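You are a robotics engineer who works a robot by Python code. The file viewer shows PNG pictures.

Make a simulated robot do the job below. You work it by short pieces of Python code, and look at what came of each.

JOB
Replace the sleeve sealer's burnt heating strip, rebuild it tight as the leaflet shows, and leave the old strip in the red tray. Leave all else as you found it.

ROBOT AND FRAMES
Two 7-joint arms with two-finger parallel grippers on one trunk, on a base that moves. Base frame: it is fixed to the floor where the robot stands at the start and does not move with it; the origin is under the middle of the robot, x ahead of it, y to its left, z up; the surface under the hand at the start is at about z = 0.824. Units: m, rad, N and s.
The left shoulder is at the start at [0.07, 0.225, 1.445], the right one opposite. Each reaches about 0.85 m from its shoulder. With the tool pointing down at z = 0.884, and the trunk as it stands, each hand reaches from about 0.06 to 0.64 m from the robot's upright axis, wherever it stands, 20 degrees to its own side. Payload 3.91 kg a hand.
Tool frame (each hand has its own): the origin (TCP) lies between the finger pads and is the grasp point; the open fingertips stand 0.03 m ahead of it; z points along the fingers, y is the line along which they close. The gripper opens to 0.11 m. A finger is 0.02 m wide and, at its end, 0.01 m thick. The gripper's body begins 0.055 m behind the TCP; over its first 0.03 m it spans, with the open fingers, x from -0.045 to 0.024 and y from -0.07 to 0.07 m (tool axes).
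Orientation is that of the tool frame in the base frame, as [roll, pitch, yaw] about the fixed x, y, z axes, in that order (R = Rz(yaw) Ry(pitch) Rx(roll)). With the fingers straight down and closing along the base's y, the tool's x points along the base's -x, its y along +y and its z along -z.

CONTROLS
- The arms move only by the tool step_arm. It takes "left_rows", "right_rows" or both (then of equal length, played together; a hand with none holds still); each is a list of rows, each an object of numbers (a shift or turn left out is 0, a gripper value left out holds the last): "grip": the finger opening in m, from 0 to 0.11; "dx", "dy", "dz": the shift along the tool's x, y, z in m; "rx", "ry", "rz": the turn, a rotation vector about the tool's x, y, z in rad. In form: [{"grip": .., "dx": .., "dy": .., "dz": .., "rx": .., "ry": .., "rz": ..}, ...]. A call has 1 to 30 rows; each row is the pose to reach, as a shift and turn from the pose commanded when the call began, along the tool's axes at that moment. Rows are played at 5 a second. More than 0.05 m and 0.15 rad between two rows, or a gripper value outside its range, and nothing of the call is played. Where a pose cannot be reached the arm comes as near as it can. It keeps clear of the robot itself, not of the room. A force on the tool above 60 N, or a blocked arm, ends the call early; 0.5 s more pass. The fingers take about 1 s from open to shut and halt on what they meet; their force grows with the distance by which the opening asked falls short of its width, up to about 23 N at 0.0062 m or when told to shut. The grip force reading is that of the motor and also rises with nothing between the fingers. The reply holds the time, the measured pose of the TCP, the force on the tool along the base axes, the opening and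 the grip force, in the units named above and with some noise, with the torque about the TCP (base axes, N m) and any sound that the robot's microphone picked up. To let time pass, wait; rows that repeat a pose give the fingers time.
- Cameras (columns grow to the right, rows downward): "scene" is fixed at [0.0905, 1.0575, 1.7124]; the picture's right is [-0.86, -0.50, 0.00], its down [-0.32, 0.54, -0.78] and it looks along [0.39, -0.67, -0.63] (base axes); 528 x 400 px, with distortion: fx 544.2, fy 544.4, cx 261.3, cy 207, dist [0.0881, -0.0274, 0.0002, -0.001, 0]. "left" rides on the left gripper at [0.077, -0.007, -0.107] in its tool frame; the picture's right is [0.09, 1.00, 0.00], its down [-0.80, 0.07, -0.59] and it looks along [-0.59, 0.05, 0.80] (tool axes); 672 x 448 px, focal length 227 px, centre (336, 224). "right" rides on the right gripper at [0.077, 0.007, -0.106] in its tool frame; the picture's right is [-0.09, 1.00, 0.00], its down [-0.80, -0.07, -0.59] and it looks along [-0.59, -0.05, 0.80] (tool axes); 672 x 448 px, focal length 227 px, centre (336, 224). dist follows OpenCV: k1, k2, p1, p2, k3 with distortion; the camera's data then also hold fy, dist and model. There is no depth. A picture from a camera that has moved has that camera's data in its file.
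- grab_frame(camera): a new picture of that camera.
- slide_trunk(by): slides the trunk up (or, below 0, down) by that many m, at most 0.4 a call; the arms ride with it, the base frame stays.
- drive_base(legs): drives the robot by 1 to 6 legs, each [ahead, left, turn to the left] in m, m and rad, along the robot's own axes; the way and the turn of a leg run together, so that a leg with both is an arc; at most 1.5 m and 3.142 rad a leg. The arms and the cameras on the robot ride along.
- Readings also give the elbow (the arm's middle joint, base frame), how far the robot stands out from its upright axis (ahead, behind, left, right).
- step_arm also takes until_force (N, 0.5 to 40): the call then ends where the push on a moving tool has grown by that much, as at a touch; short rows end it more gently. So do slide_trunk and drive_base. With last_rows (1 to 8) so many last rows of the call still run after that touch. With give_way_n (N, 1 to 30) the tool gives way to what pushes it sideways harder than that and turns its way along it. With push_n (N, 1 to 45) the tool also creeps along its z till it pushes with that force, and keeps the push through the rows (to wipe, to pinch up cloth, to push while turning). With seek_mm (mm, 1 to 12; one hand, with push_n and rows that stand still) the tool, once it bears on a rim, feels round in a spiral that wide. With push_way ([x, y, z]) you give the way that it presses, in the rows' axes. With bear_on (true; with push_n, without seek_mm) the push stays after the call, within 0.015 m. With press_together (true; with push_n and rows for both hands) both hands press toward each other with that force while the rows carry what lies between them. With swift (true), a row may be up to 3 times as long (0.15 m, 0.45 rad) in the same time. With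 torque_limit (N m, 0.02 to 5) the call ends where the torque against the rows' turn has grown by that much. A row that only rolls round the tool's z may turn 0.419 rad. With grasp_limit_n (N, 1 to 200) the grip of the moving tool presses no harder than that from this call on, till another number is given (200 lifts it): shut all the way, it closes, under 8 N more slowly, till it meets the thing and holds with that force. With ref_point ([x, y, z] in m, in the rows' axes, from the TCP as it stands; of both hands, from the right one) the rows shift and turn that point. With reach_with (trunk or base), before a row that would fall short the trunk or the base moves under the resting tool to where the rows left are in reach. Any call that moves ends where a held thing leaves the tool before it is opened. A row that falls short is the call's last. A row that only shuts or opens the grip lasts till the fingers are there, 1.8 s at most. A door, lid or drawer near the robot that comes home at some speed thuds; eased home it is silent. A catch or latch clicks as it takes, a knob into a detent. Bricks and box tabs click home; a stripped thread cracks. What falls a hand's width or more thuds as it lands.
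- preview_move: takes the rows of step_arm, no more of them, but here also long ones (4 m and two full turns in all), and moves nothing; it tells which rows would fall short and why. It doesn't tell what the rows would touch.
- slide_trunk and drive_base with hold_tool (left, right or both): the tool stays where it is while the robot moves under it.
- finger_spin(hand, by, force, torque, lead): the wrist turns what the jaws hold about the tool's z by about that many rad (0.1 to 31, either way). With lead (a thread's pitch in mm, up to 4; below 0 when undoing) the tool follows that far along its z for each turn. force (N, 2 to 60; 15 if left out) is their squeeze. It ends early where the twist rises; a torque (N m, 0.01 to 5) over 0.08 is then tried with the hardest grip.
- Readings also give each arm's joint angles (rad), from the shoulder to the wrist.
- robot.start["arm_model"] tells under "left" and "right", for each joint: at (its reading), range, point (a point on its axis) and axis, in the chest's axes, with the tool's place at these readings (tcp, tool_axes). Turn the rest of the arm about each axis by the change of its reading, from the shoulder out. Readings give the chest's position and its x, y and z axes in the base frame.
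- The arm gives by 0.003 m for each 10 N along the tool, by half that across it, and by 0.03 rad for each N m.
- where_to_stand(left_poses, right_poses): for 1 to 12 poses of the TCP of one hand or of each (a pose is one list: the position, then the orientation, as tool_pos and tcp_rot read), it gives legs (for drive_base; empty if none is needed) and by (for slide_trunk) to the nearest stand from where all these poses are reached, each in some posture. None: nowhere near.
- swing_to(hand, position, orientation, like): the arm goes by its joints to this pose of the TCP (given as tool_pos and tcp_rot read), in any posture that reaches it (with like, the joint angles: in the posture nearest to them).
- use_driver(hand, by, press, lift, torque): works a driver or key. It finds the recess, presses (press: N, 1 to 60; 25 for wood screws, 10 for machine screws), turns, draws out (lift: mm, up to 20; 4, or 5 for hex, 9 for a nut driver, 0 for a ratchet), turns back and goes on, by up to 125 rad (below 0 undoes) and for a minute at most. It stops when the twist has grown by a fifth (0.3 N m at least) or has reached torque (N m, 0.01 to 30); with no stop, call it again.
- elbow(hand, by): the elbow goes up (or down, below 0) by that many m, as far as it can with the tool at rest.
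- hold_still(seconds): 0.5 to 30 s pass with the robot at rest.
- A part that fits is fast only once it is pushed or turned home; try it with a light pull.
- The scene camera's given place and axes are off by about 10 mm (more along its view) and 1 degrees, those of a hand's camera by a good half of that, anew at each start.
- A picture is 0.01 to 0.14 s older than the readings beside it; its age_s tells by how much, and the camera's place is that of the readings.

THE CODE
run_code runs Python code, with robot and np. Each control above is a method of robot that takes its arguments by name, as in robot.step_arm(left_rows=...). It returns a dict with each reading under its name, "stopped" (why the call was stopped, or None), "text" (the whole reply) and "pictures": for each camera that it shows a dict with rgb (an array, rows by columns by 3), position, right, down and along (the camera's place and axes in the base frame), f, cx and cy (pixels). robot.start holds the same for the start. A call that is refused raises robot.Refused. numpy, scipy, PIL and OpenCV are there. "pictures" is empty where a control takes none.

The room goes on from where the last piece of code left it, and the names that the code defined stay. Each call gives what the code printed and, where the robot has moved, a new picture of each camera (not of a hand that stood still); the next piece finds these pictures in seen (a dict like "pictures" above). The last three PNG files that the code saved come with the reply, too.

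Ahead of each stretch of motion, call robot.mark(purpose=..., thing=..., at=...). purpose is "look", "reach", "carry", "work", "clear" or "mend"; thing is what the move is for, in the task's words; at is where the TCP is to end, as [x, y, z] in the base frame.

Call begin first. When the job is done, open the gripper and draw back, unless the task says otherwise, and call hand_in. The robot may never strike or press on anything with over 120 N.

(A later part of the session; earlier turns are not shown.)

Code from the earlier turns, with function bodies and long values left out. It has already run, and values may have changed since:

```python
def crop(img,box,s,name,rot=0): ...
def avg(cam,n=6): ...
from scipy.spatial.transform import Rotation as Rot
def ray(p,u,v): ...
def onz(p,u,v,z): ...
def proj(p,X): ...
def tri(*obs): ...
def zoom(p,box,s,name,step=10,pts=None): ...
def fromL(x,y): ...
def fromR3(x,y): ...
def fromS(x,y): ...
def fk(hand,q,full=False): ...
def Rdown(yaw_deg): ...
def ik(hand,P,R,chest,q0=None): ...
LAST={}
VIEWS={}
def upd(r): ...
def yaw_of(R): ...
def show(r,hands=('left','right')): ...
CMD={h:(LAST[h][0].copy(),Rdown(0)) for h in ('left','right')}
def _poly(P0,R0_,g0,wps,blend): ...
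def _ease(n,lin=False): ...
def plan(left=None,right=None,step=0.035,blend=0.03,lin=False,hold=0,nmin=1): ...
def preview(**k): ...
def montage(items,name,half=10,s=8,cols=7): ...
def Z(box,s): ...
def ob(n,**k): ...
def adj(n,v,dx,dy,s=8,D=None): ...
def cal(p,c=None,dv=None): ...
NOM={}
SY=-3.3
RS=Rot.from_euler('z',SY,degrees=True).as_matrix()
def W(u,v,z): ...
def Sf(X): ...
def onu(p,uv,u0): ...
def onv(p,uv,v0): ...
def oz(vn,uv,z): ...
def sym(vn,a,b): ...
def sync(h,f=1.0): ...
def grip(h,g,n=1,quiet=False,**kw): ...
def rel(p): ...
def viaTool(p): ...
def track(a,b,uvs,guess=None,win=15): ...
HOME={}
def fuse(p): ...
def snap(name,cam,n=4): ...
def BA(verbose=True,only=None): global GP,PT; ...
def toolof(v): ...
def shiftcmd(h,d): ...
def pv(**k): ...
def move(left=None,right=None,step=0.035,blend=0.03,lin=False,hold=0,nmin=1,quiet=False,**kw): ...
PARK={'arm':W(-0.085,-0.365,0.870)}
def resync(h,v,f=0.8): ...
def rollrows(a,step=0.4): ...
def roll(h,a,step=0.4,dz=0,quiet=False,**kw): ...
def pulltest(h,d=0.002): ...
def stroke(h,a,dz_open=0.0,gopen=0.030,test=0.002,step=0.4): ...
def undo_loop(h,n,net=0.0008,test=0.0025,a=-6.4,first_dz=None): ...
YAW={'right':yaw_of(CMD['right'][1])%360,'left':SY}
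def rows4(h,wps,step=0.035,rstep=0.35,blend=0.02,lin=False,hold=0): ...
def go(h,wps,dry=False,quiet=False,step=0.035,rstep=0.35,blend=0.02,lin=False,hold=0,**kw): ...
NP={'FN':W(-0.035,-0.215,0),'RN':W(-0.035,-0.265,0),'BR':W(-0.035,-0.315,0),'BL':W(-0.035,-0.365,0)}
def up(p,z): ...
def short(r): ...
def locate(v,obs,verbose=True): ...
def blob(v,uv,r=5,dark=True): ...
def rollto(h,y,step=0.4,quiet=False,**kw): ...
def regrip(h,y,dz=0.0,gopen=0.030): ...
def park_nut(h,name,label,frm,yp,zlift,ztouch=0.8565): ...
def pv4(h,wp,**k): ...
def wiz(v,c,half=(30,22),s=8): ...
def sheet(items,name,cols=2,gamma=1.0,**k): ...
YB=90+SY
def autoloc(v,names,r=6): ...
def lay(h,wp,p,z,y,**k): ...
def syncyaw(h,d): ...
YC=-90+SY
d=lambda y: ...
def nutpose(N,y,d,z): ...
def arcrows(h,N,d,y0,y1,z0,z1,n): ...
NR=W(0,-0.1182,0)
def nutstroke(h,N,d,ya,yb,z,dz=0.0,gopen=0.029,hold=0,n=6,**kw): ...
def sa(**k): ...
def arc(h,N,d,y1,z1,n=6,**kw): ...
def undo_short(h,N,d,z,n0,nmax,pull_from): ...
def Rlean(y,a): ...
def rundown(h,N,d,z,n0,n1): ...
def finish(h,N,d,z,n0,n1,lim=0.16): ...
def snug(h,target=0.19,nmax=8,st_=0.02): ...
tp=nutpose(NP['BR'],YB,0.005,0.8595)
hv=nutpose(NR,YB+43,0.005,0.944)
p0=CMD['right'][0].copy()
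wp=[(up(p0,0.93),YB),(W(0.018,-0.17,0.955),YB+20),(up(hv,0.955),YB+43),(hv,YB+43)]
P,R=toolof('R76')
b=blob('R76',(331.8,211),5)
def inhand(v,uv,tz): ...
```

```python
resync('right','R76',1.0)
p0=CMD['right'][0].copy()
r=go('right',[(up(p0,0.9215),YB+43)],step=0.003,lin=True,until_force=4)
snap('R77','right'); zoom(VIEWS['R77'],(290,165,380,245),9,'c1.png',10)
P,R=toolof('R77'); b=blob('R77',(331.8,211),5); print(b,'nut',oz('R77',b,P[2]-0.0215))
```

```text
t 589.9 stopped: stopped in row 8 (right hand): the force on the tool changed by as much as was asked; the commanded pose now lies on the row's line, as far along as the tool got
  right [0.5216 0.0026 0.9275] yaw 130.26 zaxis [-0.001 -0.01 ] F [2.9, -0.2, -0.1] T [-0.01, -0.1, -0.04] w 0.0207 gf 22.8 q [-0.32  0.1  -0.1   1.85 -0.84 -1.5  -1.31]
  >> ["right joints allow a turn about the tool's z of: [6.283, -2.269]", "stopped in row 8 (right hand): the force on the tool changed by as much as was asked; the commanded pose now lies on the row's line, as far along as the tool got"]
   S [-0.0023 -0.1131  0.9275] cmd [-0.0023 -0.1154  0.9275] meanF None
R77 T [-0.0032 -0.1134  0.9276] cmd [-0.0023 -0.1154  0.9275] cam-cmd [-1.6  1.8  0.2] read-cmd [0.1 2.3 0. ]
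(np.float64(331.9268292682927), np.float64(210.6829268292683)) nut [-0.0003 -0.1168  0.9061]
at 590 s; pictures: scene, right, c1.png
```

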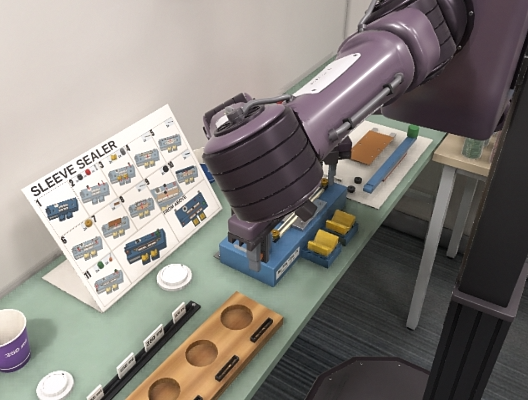

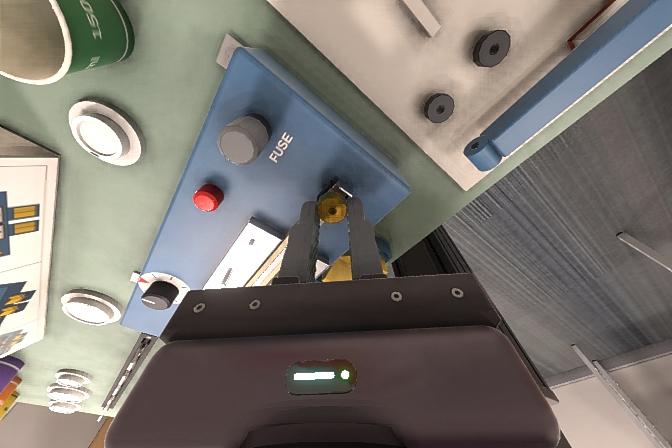

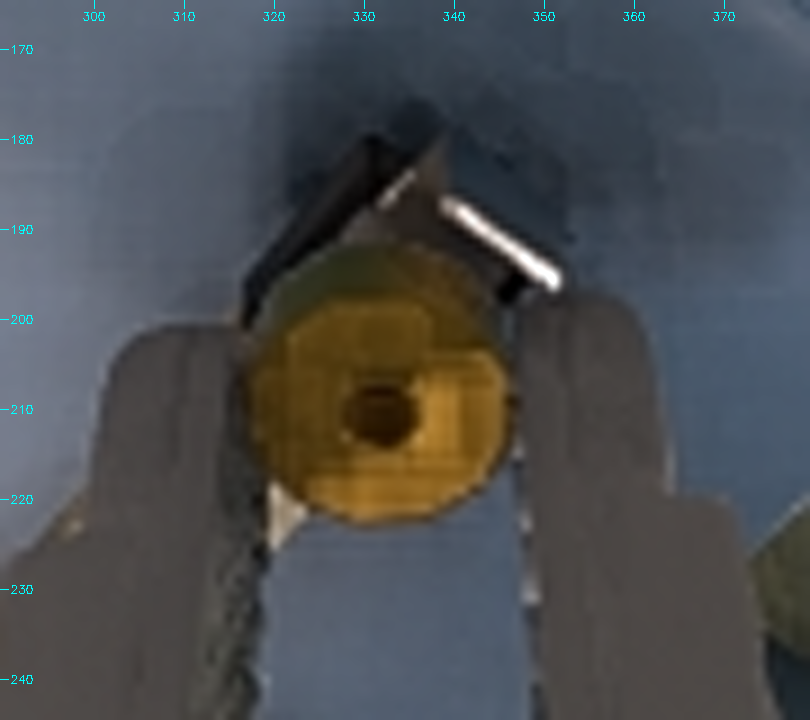

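```python
resync('right','R77',0.5)
robot.mark(purpose='work',thing='right brass nut',at=list(map(float,nutpose(NR,YB-43,0.0045,0.9255))))
r=arc('right',NR,0.0042,YB-43,0.9255,n=8); show(r,['right'])
snap('R78','right'); zoom(VIEWS['R78'],(290,165,380,245),9,'c1.png',10)
P,R=toolof('R78'); b=blob('R78',(331.8,211),5); print(b,'nut',oz('R78',b,0.906))
```

```text
t 591.8 stopped: None
  right [0.5277 0.0029 0.9277] yaw 43.69 zaxis [-0.001 -0.006] F [3.4, 1.2, -1.0] T [0.01, -0.04, 0.03] w 0.0207 gf 23.0 q [-0.36  0.1  -0.21  1.88 -0.14 -1.5  -0.39]
  >> ["right joints allow a turn about the tool's z of: [4.887, -3.84]"]
R78 T [ 0.0036 -0.1137  0.9265] cmd [ 0.0029 -0.1151  0.9255] cam-cmd [ 0.5  0.2 -0.3] read-cmd [1.1 2.6 2.2]
(np.float64(331.9142857142857), np.float64(210.4)) nut [-0.0001 -0.1175  0.906 ]
at 592 s; pictures: scene, right, c1.png
```

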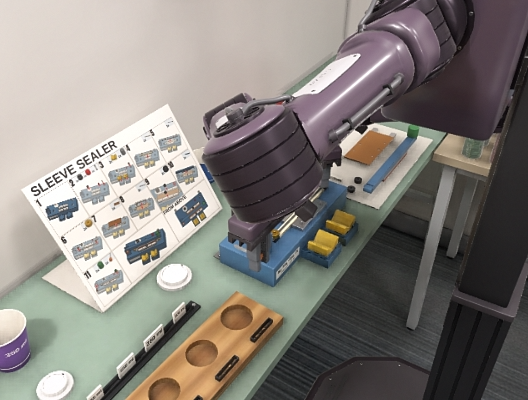

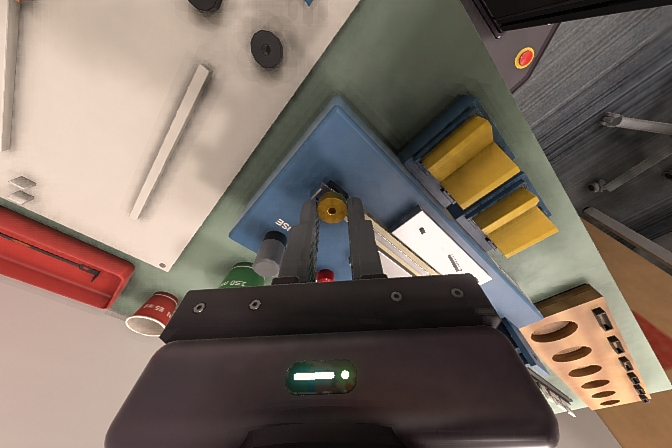

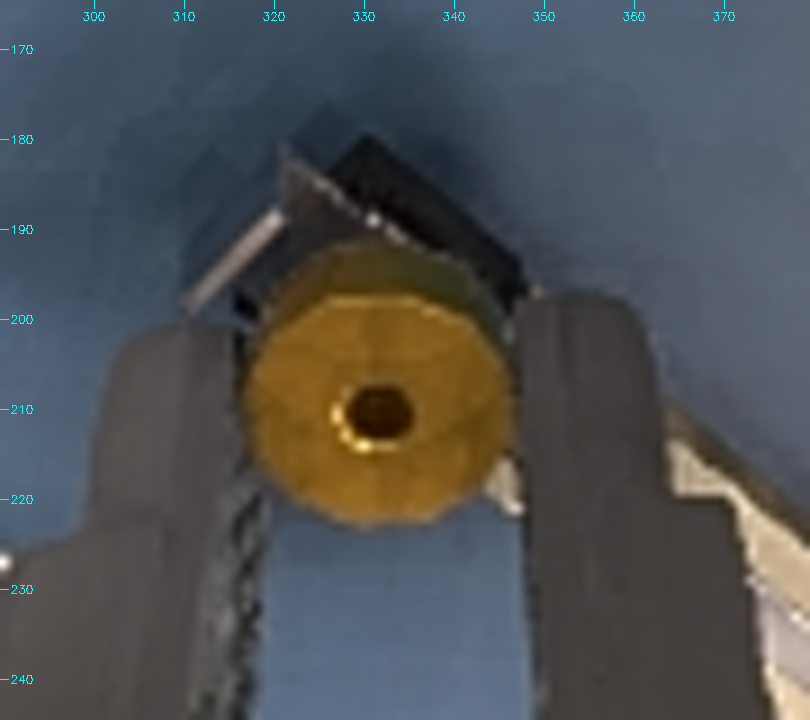

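```python
res=rundown('right',NR,0.005,0.924,2,9); print(res)
snap('R79','right'); zoom(VIEWS['R79'],(290,165,380,245),9,'c1.png',10)
P,R=toolof('R79'); b=blob('R79',(331.8,211),5); print(b,'nut',[oz('R79',b,z) for z in (0.902,0.904,0.906)])
```

```text
2 open F[0.5, 0.2, 0.3] shut F[0.3, 2.6, 1.4] w0.0206 end F[2.6, 3.2, 0.0] Tz 0.01 S [ 0.0051 -0.1127  0.9261] yaw 43.7 []
3 open F[-0.7, -0.1, 0.4] shut F[2.3, 1.6, 0.2] w0.0207 end F[4.0, 3.1, 0.0] Tz 0.03 S [ 0.0037 -0.1146  0.9246] yaw 43.7 []
4 open F[-0.1, 0.4, -0.4] shut F[1.6, 1.1, 0.2] w0.0208 end F[2.9, 2.2, 0.0] Tz -0.01 S [ 0.0041 -0.1139  0.928 ] yaw 43.7 []
5 open F[0.1, 0.3, 1.0] shut F[0.0, 1.0, 0.1] w0.0209 end F[2.0, 2.9, 0.4] Tz 0.03 S [ 0.0042 -0.1129  0.9246] yaw 43.7 []
6 open F[0.5, 0.1, 0.2] shut F[0.4, 0.1, -0.3] w0.021 end F[1.7, 2.4, 0.5] Tz 0.03 S [ 0.0036 -0.114   0.9243] yaw 43.7 []
7 open F[-0.7, 0.1, 0.4] shut F[2.3, 2.3, -0.3] w0.0204 end F[1.1, 1.3, -0.2] Tz 0.01 S [ 0.0035 -0.1141  0.9261] yaw 43.7 []
8 open F[0.8, -0.5, 0.3] shut F[1.6, 1.5, 0.6] w0.0207 end F[3.3, 0.9, -0.2] Tz 0.02 S [ 0.0045 -0.1136  0.9257] yaw 43.7 []
9 open F[0.2, -0.1, -0.6] shut F[0.6, 2.5, -0.1] w0.0207 end F[3.7, 5.7, 0.5] Tz 0.07 S [ 0.0047 -0.1128  0.9247] yaw 43.7 []
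None
R79 T [ 0.0045 -0.1137  0.9251] cmd [ 0.0034 -0.1145  0.9238] cam-cmd [ 0.8 -0.2  1.6] read-cmd [1.4 1.7 0.9]
(np.float64(331.7027027027027), np.float64(208.48648648648648)) nut [array([ 0.001 , -0.1177,  0.902 ]), array([ 0.0001, -0.1185,  0.904 ]), array([-0.0009, -0.1194,  0.906 ])]
at 634 s; pictures: scene, left, c1.png
```

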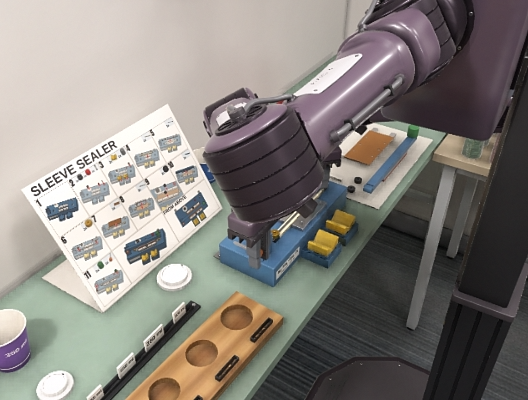

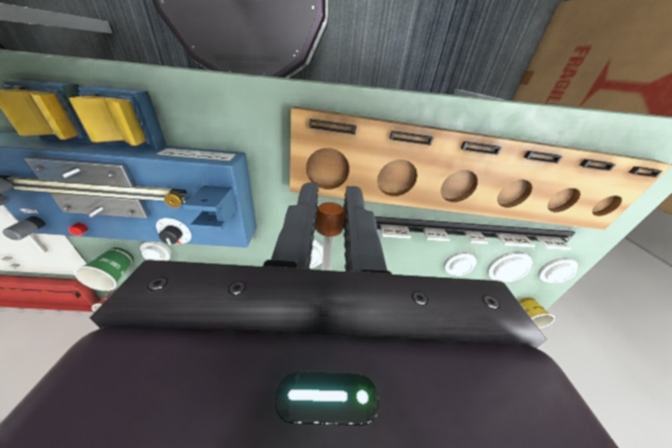

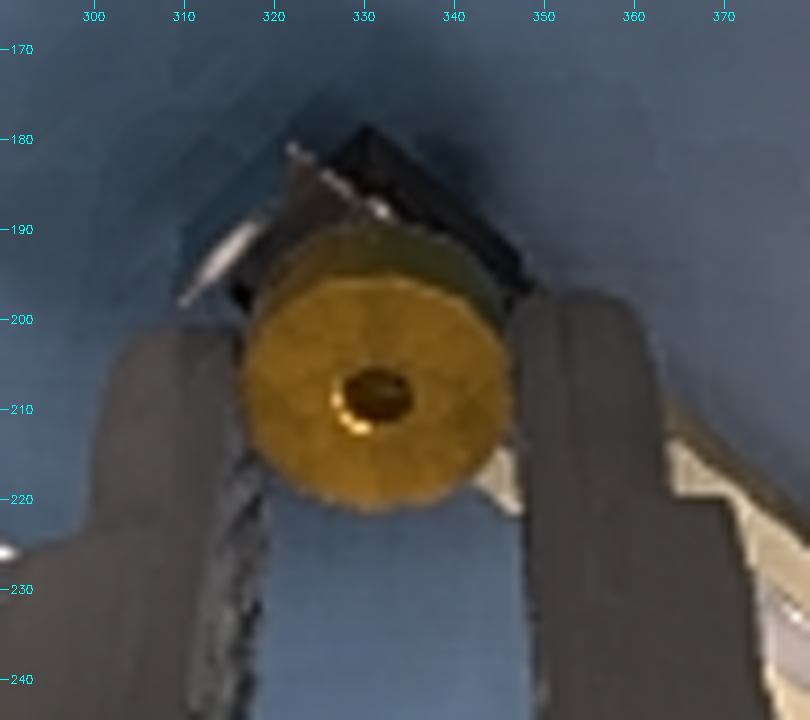

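```python
NRr=NR+np.array([0.0005,0.0005,0])
CMD['right']=(CMD['right'][0],CMD['right'][1])
res=rundown('right',NRr,0.005,0.923,10,16); print(res)
if res is None:
    res=finish('right',NRr,0.005,0.9222,17,19); print('finish',res)
snap('R80','right'); zoom(VIEWS['R80'],(290,165,380,245),9,'c1.png',10)
P,R=toolof('R80'); b=blob('R80',(331.8,209),5); print(b,'nut',[oz('R80',b,z) for z in (0.902,0.904,0.906)])
```

```text
10 open F[-0.8, 0.0, 0.4] shut F[1.1, 1.1, -0.2] w0.0206 end F[1.5, 2.7, 1.2] Tz 0.0 S [ 0.0042 -0.1128  0.9239] yaw 43.7 []
11 open F[0.0, -0.2, 0.7] shut F[3.1, 0.6, 0.5] w0.0211 end F[0.0, -0.8, 1.5] Tz -0.01 S [ 0.0033 -0.1143  0.9241] yaw 43.7 []
12 open F[-0.6, 0.4, -0.1] shut F[2.3, 2.0, -1.0] w0.0209 end F[1.9, 3.2, 0.4] Tz 0.01 S [ 0.0036 -0.1128  0.9247] yaw 43.7 []
13 open F[-0.2, 0.3, 0.6] shut F[0.9, 0.9, 0.1] w0.0209 end F[0.8, 0.9, 0.6] Tz 0.04 S [ 0.004  -0.1137  0.9241] yaw 43.7 []
14 open F[-0.5, -0.1, -0.5] shut F[-0.3, 0.0, 0.7] w0.0206 end F[-0.1, 4.0, 0.1] Tz -0.06 S [ 0.0043 -0.1139  0.923 ] yaw 43.7 []
15 open F[0.5, -1.2, 0.1] shut F[2.8, 2.2, 0.3] w0.0206 end F[2.7, 1.6, 1.6] Tz 0.01 S [ 0.0054 -0.1138  0.9244] yaw 43.7 []
16 open F[1.0, 0.1, 0.0] shut F[1.4, 1.6, 0.8] w0.0207 end F[1.2, 3.2, 0.3] Tz -0.02 S [ 0.0044 -0.114   0.9239] yaw 43.7 []
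None
17 open F[0.1, -0.3, -0.4] shut F[3.1, 0.7, -0.1] w0.0209 end F[-1.4, 0.1, 0.4] Tz 0.0 S [ 0.0033 -0.1155  0.9227] yaw 43.7 []
18 open F[0.6, 0.3, 0.2] shut F[2.7, 2.2, 0.3] w0.0211 end F[-3.7, 0.4, 0.5] Tz 0.11 S [ 0.0025 -0.1145  0.9243] yaw 43.7 []
19    ended: stopped in row 3 (right hand): the torque grew by the amount asked; the commanded pose is now the measured one False
open F[0.2, -0.4, -0.1] shut F[0.7, 1.9, 1.1] w0.0208 end F[1.5, 1.4, 1.4] Tz -0.13 S [-0.0016 -0.1138  0.9235] yaw 123.2 []
t 688.3 stopped: stopped in row 3 (right hand): the torque grew by the amount asked; the commanded pose is now the measured one
  right [0.5223 0.0019 0.9235] yaw 123.16 zaxis [-0.001 -0.007] F [1.5, 1.4, 1.4] T [0.03, -0.07, -0.13] w 0.0205 gf 23.3 q [-0.31  0.11 -0.11  1.83 -0.85 -1.49 -1.17]
  >> ["right joints allow a turn about the tool's z of: [6.109, -2.443]", 'stopped in row 3 (right hand): the torque grew by the amount asked; the commanded pose is now the measured one']
finish 19
R80 T [-0.0021 -0.1145  0.9237] cmd [-0.0025 -0.1137  0.9221] cam-cmd [-0.3 -1.7  1.8] read-cmd [ 0.9 -0.2  1.4]
(np.float64(330.8965517241379), np.float64(209.74137931034483)) nut [array([ 0.0013, -0.1184,  0.902 ]), array([ 0.0019, -0.1195,  0.904 ]), array([ 0.0026, -0.1206,  0.906 ])]
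at 688 s; pictures: scene, right, left, c1.png
```

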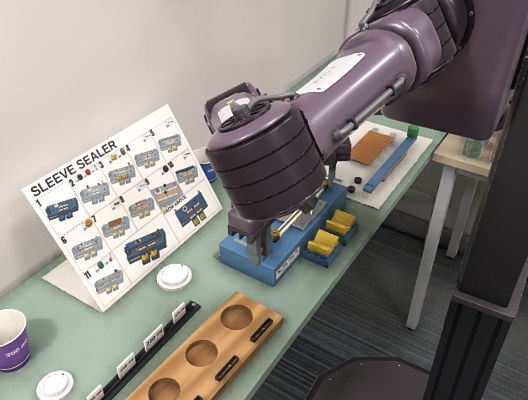

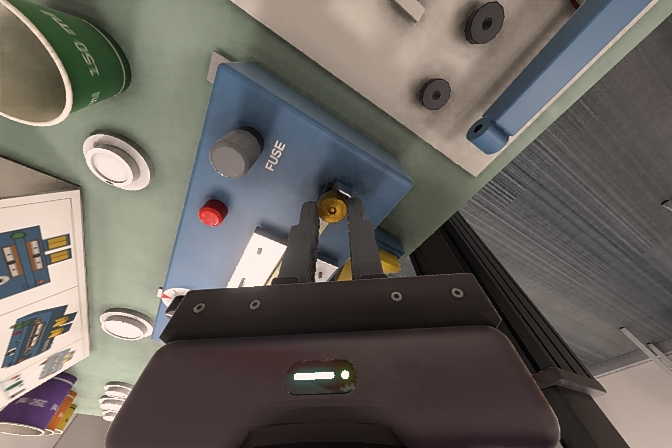

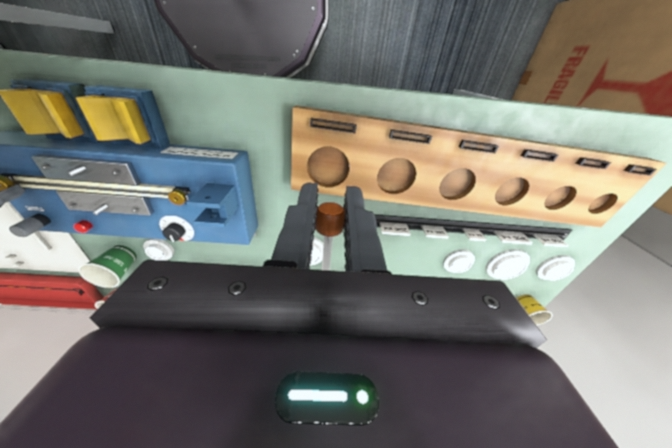

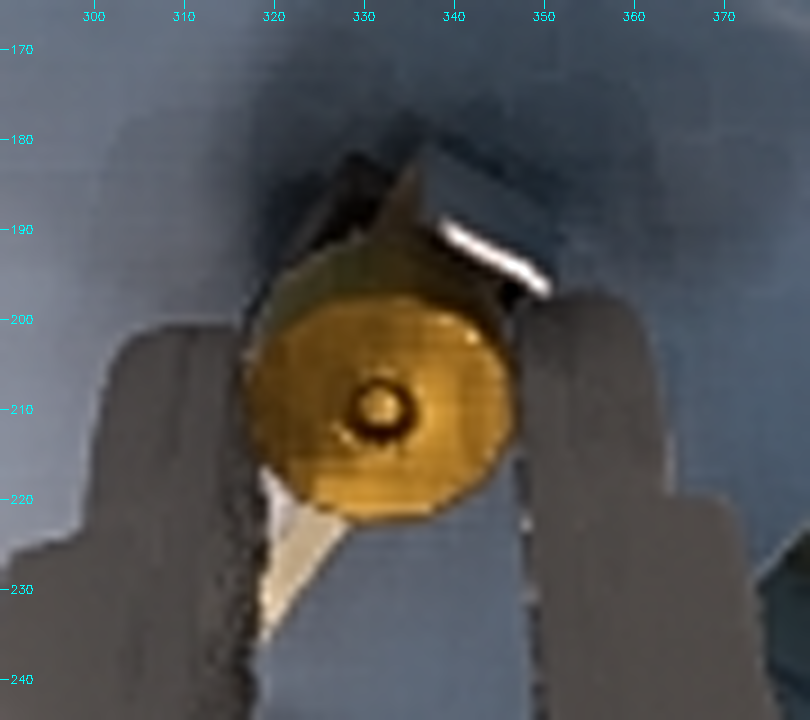

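```python
print(snug('right',target=0.19,nmax=8))
```

```text
snug 0 [0.05, -0.07, 0.15] yaw 122.76 cmd 122.02 [3.5, 2.0, -8.5] 0.0205 []
  snug 1 [0.08, -0.06, 0.23] yaw 121.90 cmd 120.87 [4.9, 2.8, -5.2] 0.0205 []
True
at 689 s; pictures: scene
```

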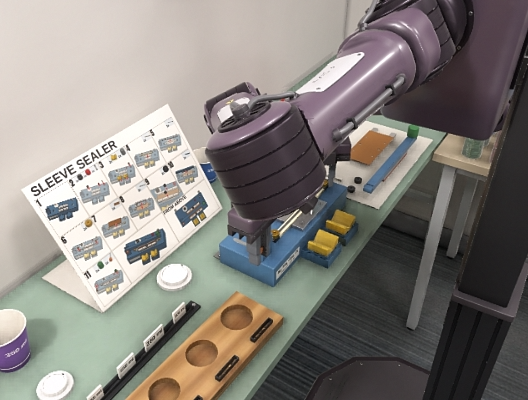

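```python
p0=CMD['right'][0].copy(); y0=YAW['right']
pc=PARK['cov']; print(Sf(pc))
wp=[(up(p0,0.958),y0),(W(0.0,-0.25,0.975),y0-80,0.06),(W(0.012,-0.45,0.96),YC+20,0.093),(up(pc,0.93),YC),(up(pc,0.895),YC),(up(pc,0.8605),YC)]
print(pv4('right',wp))
def eul(y): return list(map(float,Rot.from_matrix(Rdown(y)).as_euler('xyz')))
def pose(p,y): return list(map(float,p))+eul(y)
poses=[pose(up(pc,0.8605),YC),pose(HOME['cov'][0],YC),pose(up(HOME['cov'][0],0.95),YC),pose(PARK['FB'],YB),pose(PARK['RB'],YB),pose(HOME['FB'][0],YB),pose(HOME['RB'][0],YB),pose(PARK['arm'],YC),pose(HOME['arm'][0],YC),pose(up(HOME['arm'][0],0.99),YC)]
print(robot.where_to_stand(right_poses=poses,left_poses=[pose(HOME['pin'][0],SY),pose(W(-0.09,0.1767,0.931),SY)])['text'])
zoom(VIEWS['R35'],(0,0,672,448),1,'c1.png',50)
for v in VIEWS:
    if v[0]=='R' and 33<=int(v[1:])<=42: 
        p=VIEWS[v]; print(v,Sf(toolof(v)[0]),round(yaw_of(toolof(v)[1]),1),p['grip'])
```

```text
[ 0.012  -0.5145  0.8631]
18 right hand would fall short: row 11, 12, 13, 14 (row 11: the arm would meet the robot's body; short by 0.016 m and 0.14 rad; another posture of the ar
legs: []
by: -0.1
R33 [ 0.0434 -0.4707  0.8581] 87.0 0.0256
R34 [-0.0015 -0.0774  0.9384] -93.3 0.096
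R35 [ 0.0012 -0.0758  0.9172] -93.3 0.0809
R36 [ 0.0009 -0.0769  0.9452] -93.5 0.0809
R37 [ 0.0123 -0.515   0.8605] -93.4 0.0809
R38 [ 0.012  -0.5145  0.8631] -93.4 0.0931
R39 [-0.0003 -0.1126  0.9577] 86.7 0.0307
R40 [ 0.0038 -0.1147  0.9238] 43.7 0.0307
R41 [-0.0022 -0.1151  0.9236] 129.9 0.0206
R42 [-0.0024 -0.1143  0.9238] 130.0 0.0208
at 689 s; pictures: scene, c1.png
```

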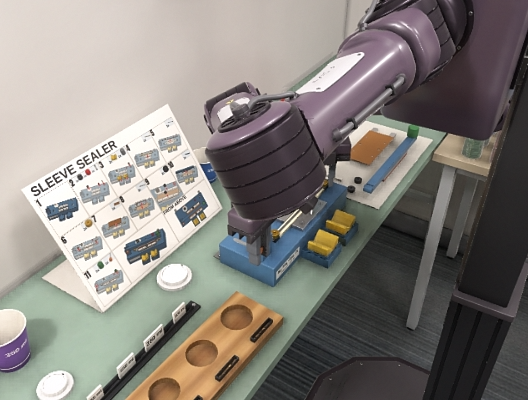

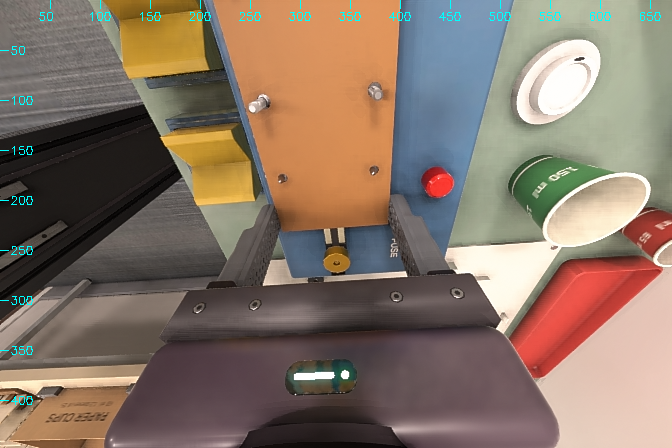

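```python
for v in VIEWS:
    if v[0]=='L' and 'tool' in VIEWS[v]:
        p=VIEWS[v]; print(v,Sf(p['tool'][0]),round(yaw_of(p['tool'][1]),1),p.get('grip'))
print(Sf(LAST['left'][0]),LAST['r']['left_joint angles'])
rows,_=rows4('right',wp); print(robot.preview_move(right_rows=rows)['text'])
for name,w in {'a':[(up(p0,0.955),y0),(W(0.03,-0.3,0.95),y0-90,0.06),(W(0.04,-0.48,0.93),YC+25,0.093),(up(pc,0.90),YC),(up(pc,0.8605),YC)],
 'b':[(up(p0,0.955),y0),(W(0.06,-0.3,0.96),y0-120,0.06),(W(0.06,-0.45,0.93),YC,0.093),(up(pc,0.90),YC),(up(pc,0.8605),YC)],
 'c':[(up(p0,0.955),y0),(W(0.0,-0.15,0.96),YC+40,0.06),(W(0.0,-0.35,0.94),YC,0.093),(up(pc,0.90),YC),(up(pc,0.8605),YC)]}.items():
    rows,_=rows4('right',w); print(name,len(rows),robot.preview_move(right_rows=rows)['text'])
```

```text
L0 [-0.048   0.1752  1.0268] 0.0 0.1103
L1 [-0.0337  0.1745  0.975 ] -2.7 0.0448
L2 [-0.0329  0.1756  0.9298] -3.2 0.0318
L3 [-0.0293  0.1769  0.9314] -3.2 0.017
L4 [-0.0822  0.1766  0.93  ] -3.2 0.017
L5 [-0.0944  0.2043  0.9503] -3.2 0.017
L6 [-0.0947  0.2062  0.951 ] -3.2 0.017
L7 [-0.0944  0.2059  0.9511] -3.2 0.017
L8 [-0.0945  0.2058  0.9511] -3.2 0.017
L9 [-0.0946  0.2059  0.9719] -3.2 0.017
L10 [-0.0946  0.2033  0.9886] -3.2 0.017
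L11 [-0.0954  0.2062  0.9887] -3.2 0.017
L12 [-0.0953  0.2047  0.9874] -3.2 0.017
L13 [-0.1021  0.3355  0.9876] -3.1 0.017
L14 [-0.1018  0.3343  1.0329] -3.1 0.017
L15 [-0.1027  0.3329  1.0324] -3.1 0.017
L16 [-0.1027  0.3328  1.0324] -3.1 0.017
L17 [-0.1027  0.3329  1.0324] -3.1 0.017
L18 [-0.1027  0.3329  1.0324] -3.1 0.017
[-0.1015  0.3344  1.0746] [0.988, 1.527, -1.504, 2.423, -1.23, -0.394, 2.342]
right hand would fall short: row 11, 12, 13, 14 (row 11: the arm would meet the robot's body; short by 0.016 m and 0.14 rad; another posture of the arm reaches the last pose; with reach_with the robot looks for a place from which the rows are in reach)
a 18 every row is in reach
b 19 every row is in reach
c 24 every row is in reach
at 689 s; pictures: scene
```

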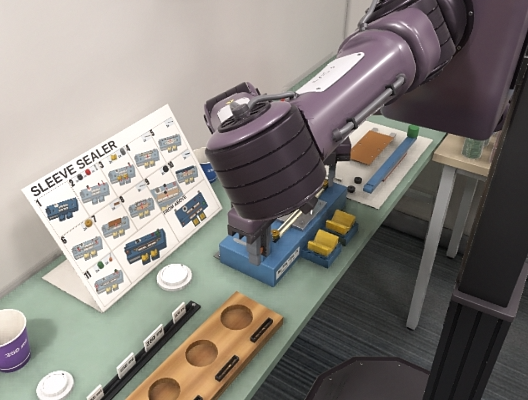

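```python
hc=W(0.0,-0.0765,0.9172)
A=[(up(p0,0.955),y0),(W(0.03,-0.3,0.95),y0-90,0.06),(W(0.04,-0.48,0.93),YC+25,0.093),(up(pc,0.90),YC),(up(pc,0.8605),YC)]
for name,back in {'s':[(up(pc,0.90),YC),(W(0.012,-0.40,0.95),YC),(up(hc,0.955),YC),(hc,YC)],
                  'o':[(up(pc,0.90),YC),(W(0.04,-0.40,0.95),YC),(W(0.03,-0.2,0.955),YC),(up(hc,0.955),YC),(hc,YC)]}.items():
    rows,_=rows4('right',A+back,step=0.07,rstep=0.6); print(name,len(rows),robot.preview_move(right_rows=rows)['text'])
zoom(VIEWS['R38'],(0,0,672,448),1,'c1.png',50)
```

```text
s 18 every row is in reach
o 18 every row is in reach
at 689 s; pictures: scene, c1.png
```

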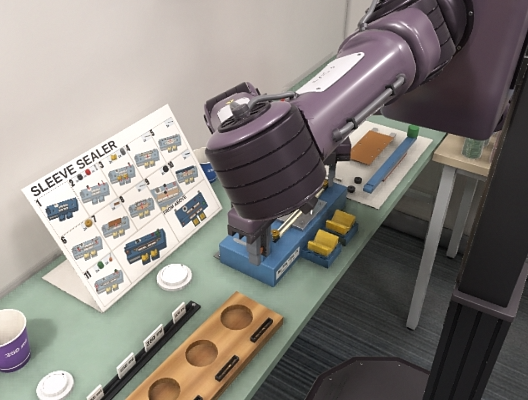

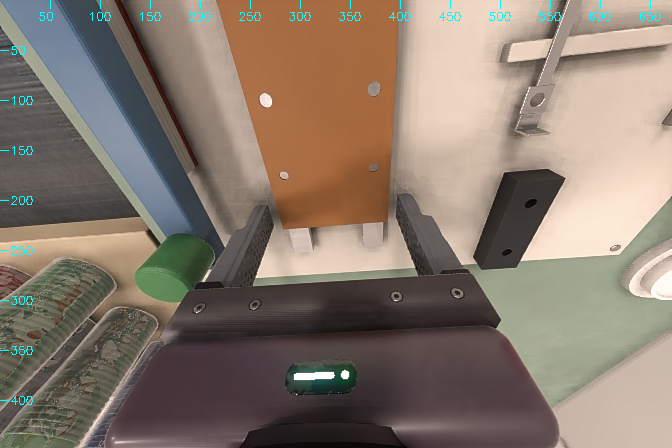

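```python
robot.mark(purpose='clear',thing='right brass nut',at=list(map(float,up(p0,0.955))))
r=grip('right',0.029,quiet=True)
CMD['right']=(0.5*(CMD['right'][0]+LAST['right'][0]),CMD['right'][1]); p0=CMD['right'][0].copy(); y0=YAW['right']
robot.mark(purpose='reach',thing='cover',at=list(map(float,up(pc,0.8605))))
A=[(up(p0,0.957),y0,0.029),(W(0.03,-0.3,0.955),y0-90,0.06),(W(0.04,-0.48,0.93),YC+25,0.093),(up(pc,0.91),YC),(up(pc,0.89),YC)]
r=go('right',A)
if r is not None:
    snap('R81','right'); resync('right','R81',0.8)
    for n,uv in (('a',(265,100)),('b',(374.5,89)),('c',(284,175.5)),('d',(373.5,167.5))):
        X=W(*oz('R38',blob('R38',uv,7,dark=False) or uv,0.837)); print(n,Sf(X),proj(cal('R81'),X))
```

```text
t 696.4 stopped: None
  right [ 0.5144 -0.401   0.893 ] yaw -93.14 zaxis [-0.006 -0.003] F [0.7, 0.2, 0.0] T [0.01, 0.01, -0.03] w 0.0927 gf 0.0 q [ 0.15  0.09  0.92  1.26  0.45 -1.41  0.26]
  >> ["right joints allow a turn about the tool's z of: [4.712, -5.76]"]
   S [ 0.0137 -0.5164  0.893 ] cmd [ 0.012  -0.5145  0.89  ] meanF None
R81 T [ 0.0133 -0.5171  0.8927] cmd [ 0.012  -0.5145  0.89  ] cam-cmd [ 0.8 -3.2  2.5] read-cmd [ 1.6 -2.1  3. ]
a [-0.017  -0.4377  0.837 ] [274.5976  87.941 ]
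b [ 0.0419 -0.438   0.837 ] [366.1784  78.9902]
c [-0.0172 -0.4819  0.837 ] [288.7258 155.1082]
d [ 0.0417 -0.482   0.837 ] [366.4177 148.4453]
at 696 s; pictures: scene, right, left
```

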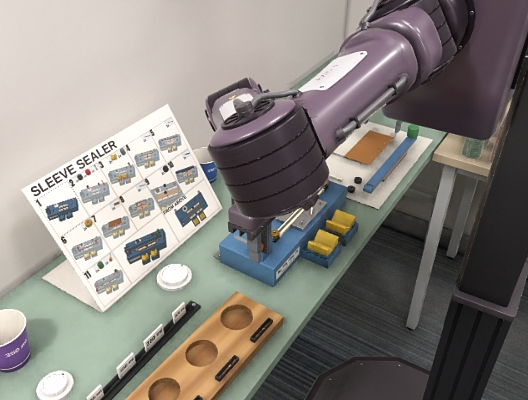

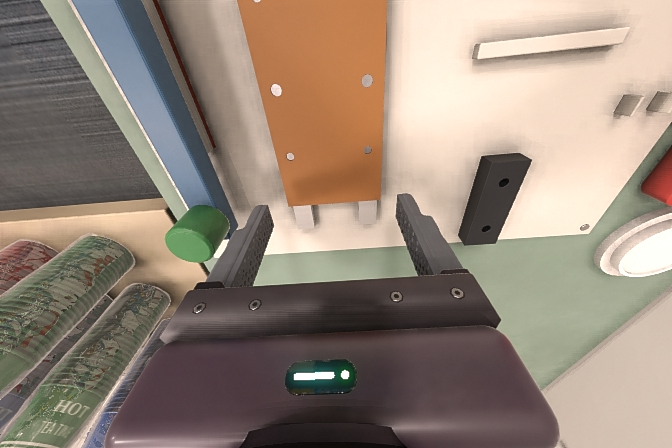

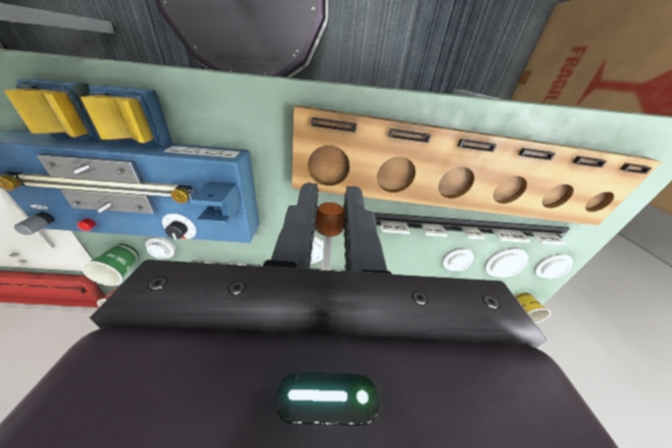

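```python
pts=[W(*oz('R38',blob('R38',uv,7,dark=False),0.837)) for uv in ((265,100),(374.5,89),(284,175.5),(373.5,167.5))]
obs=[blob('R81',uv,7,dark=False) for uv in ((277,90),(367.5,80.5),(290,156.5),(367.5,150))]
print(obs)
P,R=locate('R81',list(zip(pts,obs)))
CMD['right']=(P.copy(),CMD['right'][1])
tp=up(W(0.0123,-0.5148,0),0.8605)
r=go('right',[(up(tp,0.875),YC),(tp,YC)],step=0.011,blend=0.005,until_force=5)
snap('R82','right')
obs=[blob('R82',proj(cal('R82'),X),7,dark=False) for X in pts]; print(obs); locate('R82',list(zip(pts,obs)))
```

```text
[(np.float64(275.8888888888889), np.float64(89.53535353535354)), (np.float64(366.6857142857143), np.float64(80.32380952380953)), (np.float64(289.95), np.float64(155.925)), (np.float64(368.0), np.float64(147.1))]
R81 located [ 0.0125 -0.5164  0.8939] yaw -93.28 z [-0.0055 -0.004 ] res [ 0.3 -0.5  0.2 -0.5  0.2 -0.4 -0.8  1.6]
t 698.3 stopped: None
  right [ 0.5159 -0.3979  0.8583] yaw -93.20 zaxis [-0.004 -0.003] F [-0.4, 0.4, 0.2] T [0.06, -0.02, -0.01] w 0.0927 gf 0.1 q [ 0.19  0.09  0.96  1.14  0.41 -1.3   0.27]
  >> ["right joints allow a turn about the tool's z of: [4.538, -5.76]"]
   S [ 0.0151 -0.5133  0.8583] cmd [ 0.0123 -0.5148  0.8605] meanF None
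R82 T [ 0.0139 -0.5142  0.8586] cmd [ 0.0123 -0.5148  0.8605] cam-cmd [ 0.4 -0.4 -1.6] read-cmd [ 2.8  1.4 -2.2]
[(np.float64(263.1041666666667), np.float64(101.30555555555556)), (np.float64(373.45714285714286), np.float64(90.47142857142858)), (np.float64(281.734693877551), np.float64(177.0612244897959)), (np.float64(370.0), np.float64(166.0))]
R82 located [ 0.0132 -0.5141  0.8621] yaw -93.26 z [-0.0035 -0.0058] res [ 0.2 -0.5 -1.4 -0.4  0.  -1.1  1.5  2.4]
at 698 s; pictures: scene, right
```

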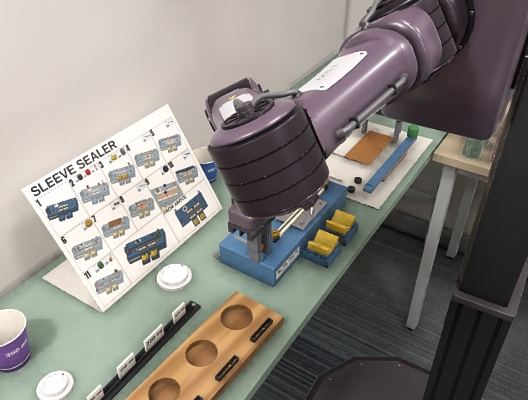

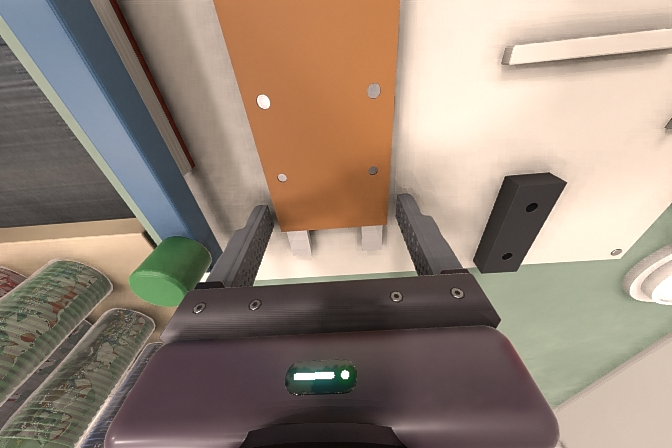

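```python
r=grip('right',0.0)
snap('R83','right')
print([blob('R83',uv,7,dark=False) for uv in ((263,101),(374,90))])
ok=0.077<LAST['right_g']<0.084
if ok:
    hc=W(0.0005,-0.0765,0.9172)
    robot.mark(purpose='carry',thing='cover',at=list(map(float,hc)))
    p0=CMD['right'][0].copy()
    r=go('right',[(up(p0,0.915),YC),(W(0.016,-0.47,0.958),YC),(up(hc,0.962),YC),(up(hc,0.947),YC)],step=0.03,blend=0.025)
    if r is not None:
        snap('R84','right'); zoom(VIEWS['R84'],(230,50,420,280),4,'c1.png',20); zoom(VIEWS['R36'],(230,50,420,280),4,'c2.png',20)
```

```text
t 699.6 stopped: None
  right [ 0.5161 -0.398   0.8588] yaw -93.09 zaxis [-0.009 -0.007] F [-0.6, 0.4, -0.5] T [-0.02, -0.06, 0.0] w 0.0809 gf 22.3 q [ 0.19  0.1   0.96  1.14  0.41 -1.3   0.27]
  >> ["right joints allow a turn about the tool's z of: [4.538, -5.76]"]
R83 T [ 0.0148 -0.5138  0.8591] cmd [ 0.0123 -0.5148  0.8605] cam-cmd [ 2.1  0.4 -1.2] read-cmd [ 3.   1.3 -1.7]
[(np.float64(264.4714285714286), np.float64(102.16428571428571)), (np.float64(375.82758620689657), np.float64(91.90517241379311))]
t 704.7 stopped: None
  right [0.5248 0.041  0.9439] yaw -92.68 zaxis [-0.003 -0.005] F [0.1, 0.7, -0.4] T [-0.03, -0.02, -0.01] w 0.0809 gf 23.6 q [-0.22  0.17 -0.6   1.85  0.92 -1.58  1.32]
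  >> ["right joints allow a turn about the tool's z of: [2.094, -6.109]"]
   S [-0.0013 -0.0746  0.9439] cmd [ 0.0005 -0.0765  0.947 ] meanF None
R84 T [-0.001  -0.075   0.9438] cmd [ 0.0005 -0.0765  0.947 ] cam-cmd [-1.   1.1 -3.4] read-cmd [-1.7  2.  -3.1]
at 705 s; pictures: scene, right, c1.png, c2.png
```

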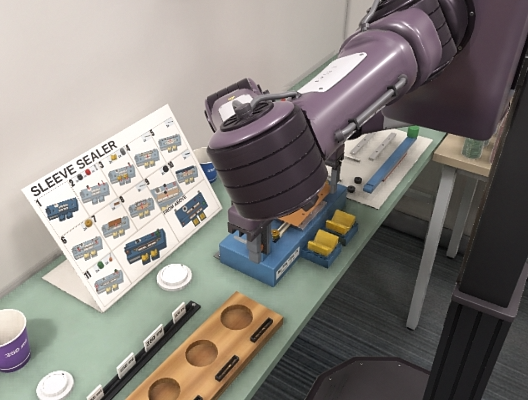

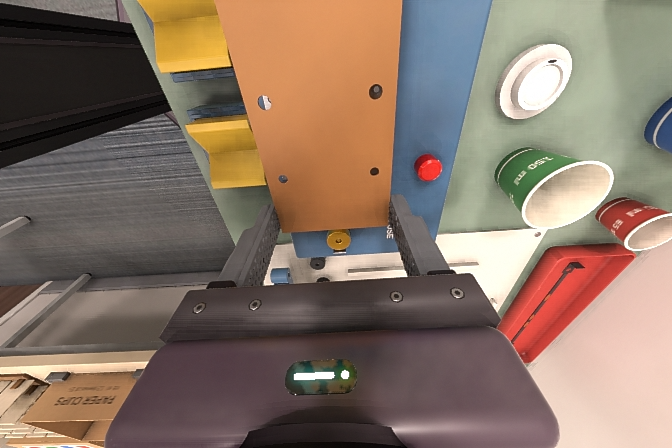

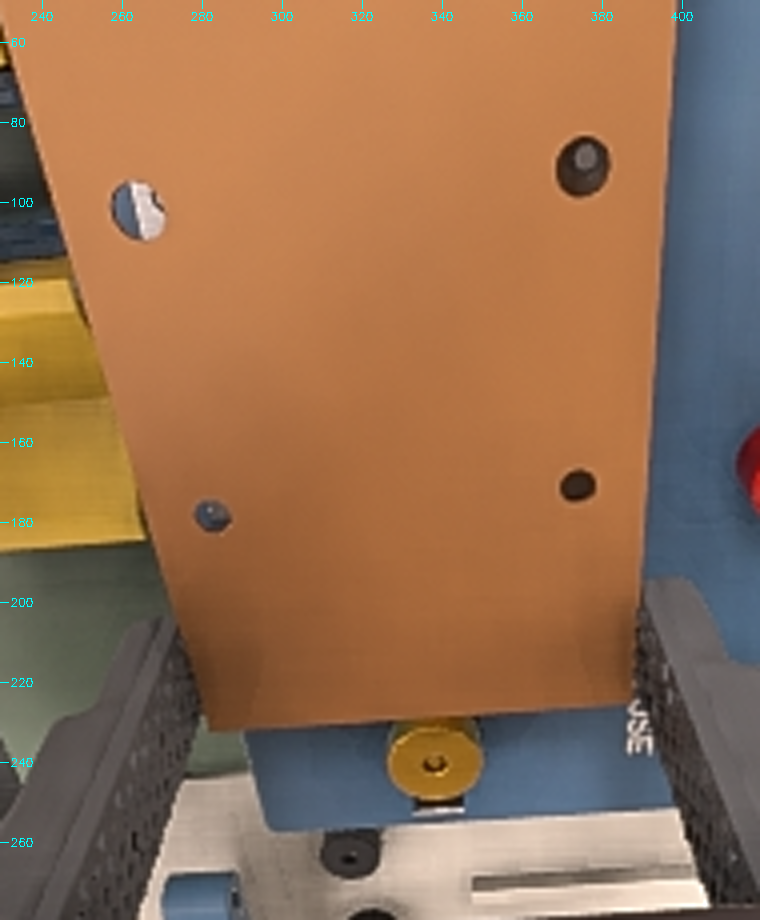

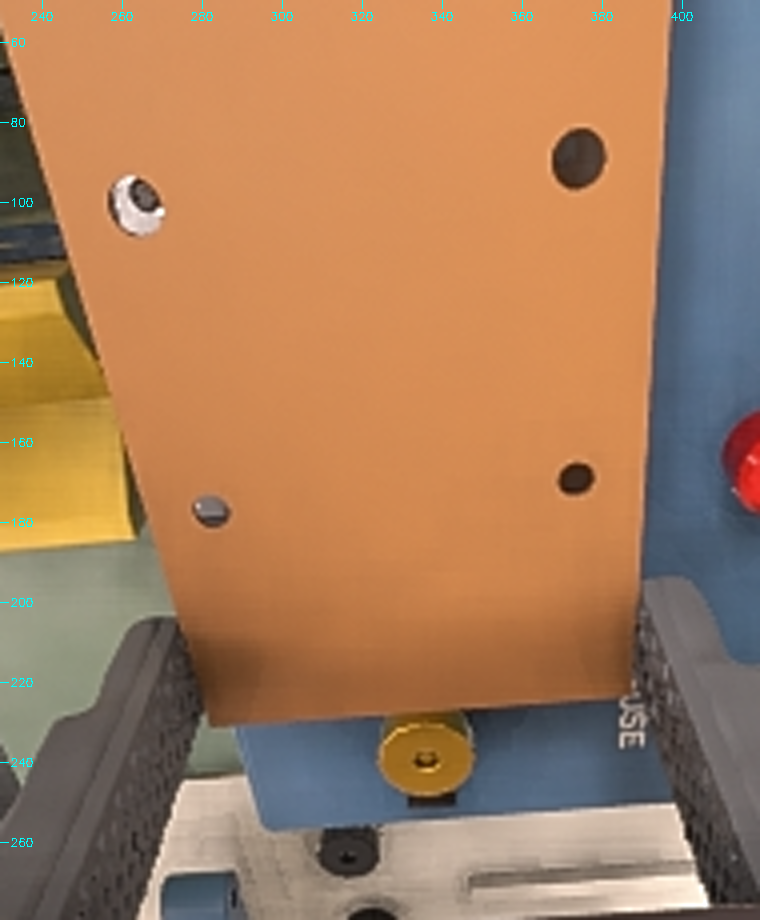

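```python
zoom(VIEWS['R84'],(250,85,285,120),14,'c1.png',5,pts=[proj(cal('R84'),up(PT['SF'],0.910))]); zoom(VIEWS['R84'],(358,73,393,108),14,'c2.png',5,pts=[proj(cal('R84'),up(PT['SR'],0.910))])
def ell(v,uv,r=11):
    img=VIEWS[v]['rgb'].astype(float); u,w=int(round(uv[0])),int(round(uv[1]))
    p=img[w-r:w+r+1,u-r:u+r+1]; ch=(p[...,0]-p[...,2])/(p.sum(2)+1)
    bg=np.median(np.r_[ch[0],ch[-1],ch[:,0],ch[:,-1]]); lum=p.mean(2); bl=np.median(np.r_[lum[0],lum[-1]])
    from scipy.ndimage import binary_fill_holes,label
    m=binary_fill_holes((ch<bg*0.55)|(lum<bl*0.65)); lb,n=label(m); k=lb[r,r] if lb[r,r] else 1; m=lb==k
    yy,xx=np.mgrid[-r:r+1,-r:r+1]; return (u+xx[m].mean(),w+yy[m].mean())
for v in ('R36','R84'):
    H=[ell(v,uv) for uv in ((264,101.5),(375,90.5),(282.5,178),(373.7,170))]; print(v,np.round(H,2))
    for tz in (0.022,0.024,0.026,0.028):
        X=[inhand(v,h,tz) for h in H]; print(tz,np.round(X,4).tolist(),np.linalg.norm(X[0]-X[1]).round(4),np.linalg.norm(X[2]-X[3]).round(4),np.linalg.norm(X[0]-X[2]).round(4))
for v in ('R36','R84'):
    print(v,'BR',proj(cal(v),up(PT['tR'],0.902)),'red',proj(cal(v),PT['red']))
```

```text
R36 [[263.33 101.19]
 [374.15  89.15]
 [282.28 177.52]
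 [373.6  169.36]]
0.022 [[0.0767, -0.0293, 0.022], [0.0768, 0.0296, 0.022], [0.0326, -0.0294, 0.022], [0.0326, 0.0296, 0.022]] 0.0589 0.059 0.0441
0.024 [[0.0765, -0.0299, 0.024], [0.0766, 0.0299, 0.024], [0.0317, -0.03, 0.024], [0.0318, 0.0299, 0.024]] 0.0597 0.0599 0.0448
0.026 [[0.0762, -0.0305, 0.026], [0.0764, 0.0301, 0.026], [0.0308, -0.0306, 0.026], [0.0309, 0.0301, 0.026]] 0.0606 0.0607 0.0454
0.028 [[0.076, -0.0311, 0.028], [0.0762, 0.0304, 0.028], [0.0299, -0.0312, 0.028], [0.03, 0.0304, 0.028]] 0.0615 0.0616 0.0461
R84 [[263.99 102.35]
 [375.22  91.21]
 [282.49 178.62]
 [374.02 171.  ]]
0.022 [[0.0761, -0.0291, 0.022], [0.0758, 0.0301, 0.022], [0.0318, -0.0295, 0.022], [0.0315, 0.0299, 0.022]] 0.0593 0.0593 0.0443
0.024 [[0.0759, -0.0297, 0.024], [0.0756, 0.0304, 0.024], [0.0309, -0.03, 0.024], [0.0306, 0.0301, 0.024]] 0.0601 0.0602 0.045
0.026 [[0.0757, -0.0303, 0.026], [0.0754, 0.0307, 0.026], [0.03, -0.0306, 0.026], [0.0297, 0.0304, 0.026]] 0.061 0.0611 0.0456
0.028 [[0.0754, -0.0308, 0.028], [0.0751, 0.031, 0.028], [0.0291, -0.0312, 0.028], [0.0288, 0.0307, 0.028]] 0.0619 0.0619 0.0463
R36 BR [336.3317 239.4485] red [425.5567 166.901 ]
R84 BR [338.0432 241.7638] red [428.4913 170.7474]
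at 705 s; pictures: c1.png, c2.png
```

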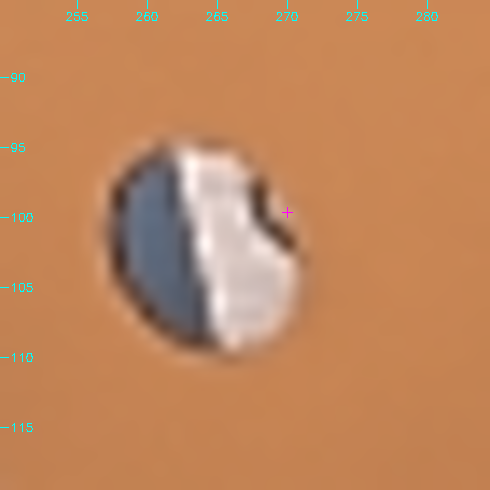

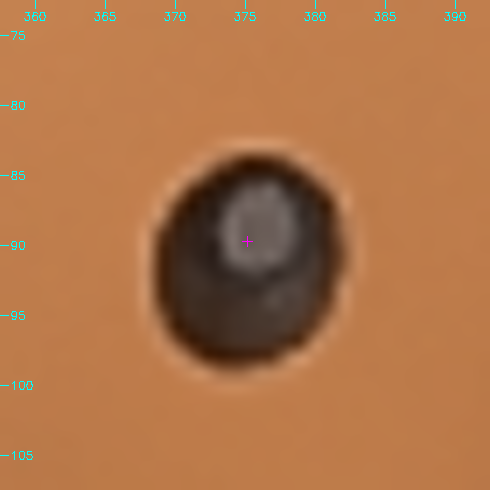

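```python
P,R=locate('R84',[(up(PT['SR'],0.910),(376.0,88.7)),(up(PT['SF'],0.910),(270.6,98.6)),(up(PT['tR'],0.902),(338.2,240.3))])
HC=[inhand('R84',ell('R84',uv),0.0238) for uv in ((264,101.5),(375,90.5),(282.5,178),(373.7,170))]
Xw=[Sf(P+R@h) for h in HC]; print(np.round(Xw,4))
print('cmd',Sf(CMD['right'][0]))
```

```text
R84 located [-0.0013 -0.0754  0.9446] yaw -92.72 z [-0.0019 -0.0075] res [-0.3 -0.1  0.2 -0.1  0.2  0.4]
[[-0.0317 -0.      0.9203]
 [ 0.0283  0.0003  0.9202]
 [-0.0316 -0.0449  0.9207]
 [ 0.0285 -0.0446  0.9206]]
cmd [ 0.0005 -0.0765  0.947 ]
at 705 s; pictures: none, as the robot has not moved
```

```python
CMD['right']=(P.copy(),CMD['right'][1])
def covfix(v,obs=None):
    if obs: locate(v,obs)
    P,R=toolof(v); Xw=np.array([Sf(P+R@h) for h in HC]); d=np.array([-0.00015,0.0003])-Xw[:2,:2].mean(0)
    print('holes',Xw.round(4).tolist(),'need',(d*1000).round(1)); return P,d
tp=P+RS@np.array([0.0015,0.0002,0]); 
r=go('right',[(up(tp,0.9375),YC)],step=0.004,lin=True,until_force=2.5)
snap('R85','right')
zoom(VIEWS['R85'],(250,85,285,120),14,'c1.png',5,pts=[proj(cal('R85'),up(PT['SF'],0.910))]); zoom(VIEWS['R85'],(358,73,393,108),14,'c2.png',5,pts=[proj(cal('R85'),up(PT['SR'],0.910))])
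covfix('R85'); print(proj(cal('R85'),up(PT['tR'],0.902)),blob('R85',proj(cal('R85'),up(PT['tR'],0.902)),4))
```

```text
t 705.6 stopped: None
  right [0.5269 0.0398 0.9378] yaw -92.68 zaxis [-0.005 -0.005] F [-0.2, -1.0, -1.2] T [-0.05, 0.0, 0.0] w 0.0809 gf 22.9 q [-0.23  0.14 -0.58  1.82  0.9  -1.56  1.31]
  >> ["right joints allow a turn about the tool's z of: [2.094, -6.109]"]
   S [ 0.0008 -0.0757  0.9378] cmd [ 0.0002 -0.0752  0.9375] meanF None
R85 T [ 0.0006 -0.0758  0.9368] cmd [ 0.0002 -0.0752  0.9375] cam-cmd [ 0.2 -0.7 -1.8] read-cmd [ 0.6 -0.5  0.3]
holes [[-0.0299, -0.0003, 0.9126], [0.0301, 0.0, 0.9124], [-0.0298, -0.0453, 0.9129], [0.0303, -0.0449, 0.9127]] need [-0.3  0.5]
[336.2731 246.4916] (np.float64(336.5), np.float64(246.0))
at 706 s; pictures: scene, right, c1.png, c2.png
```

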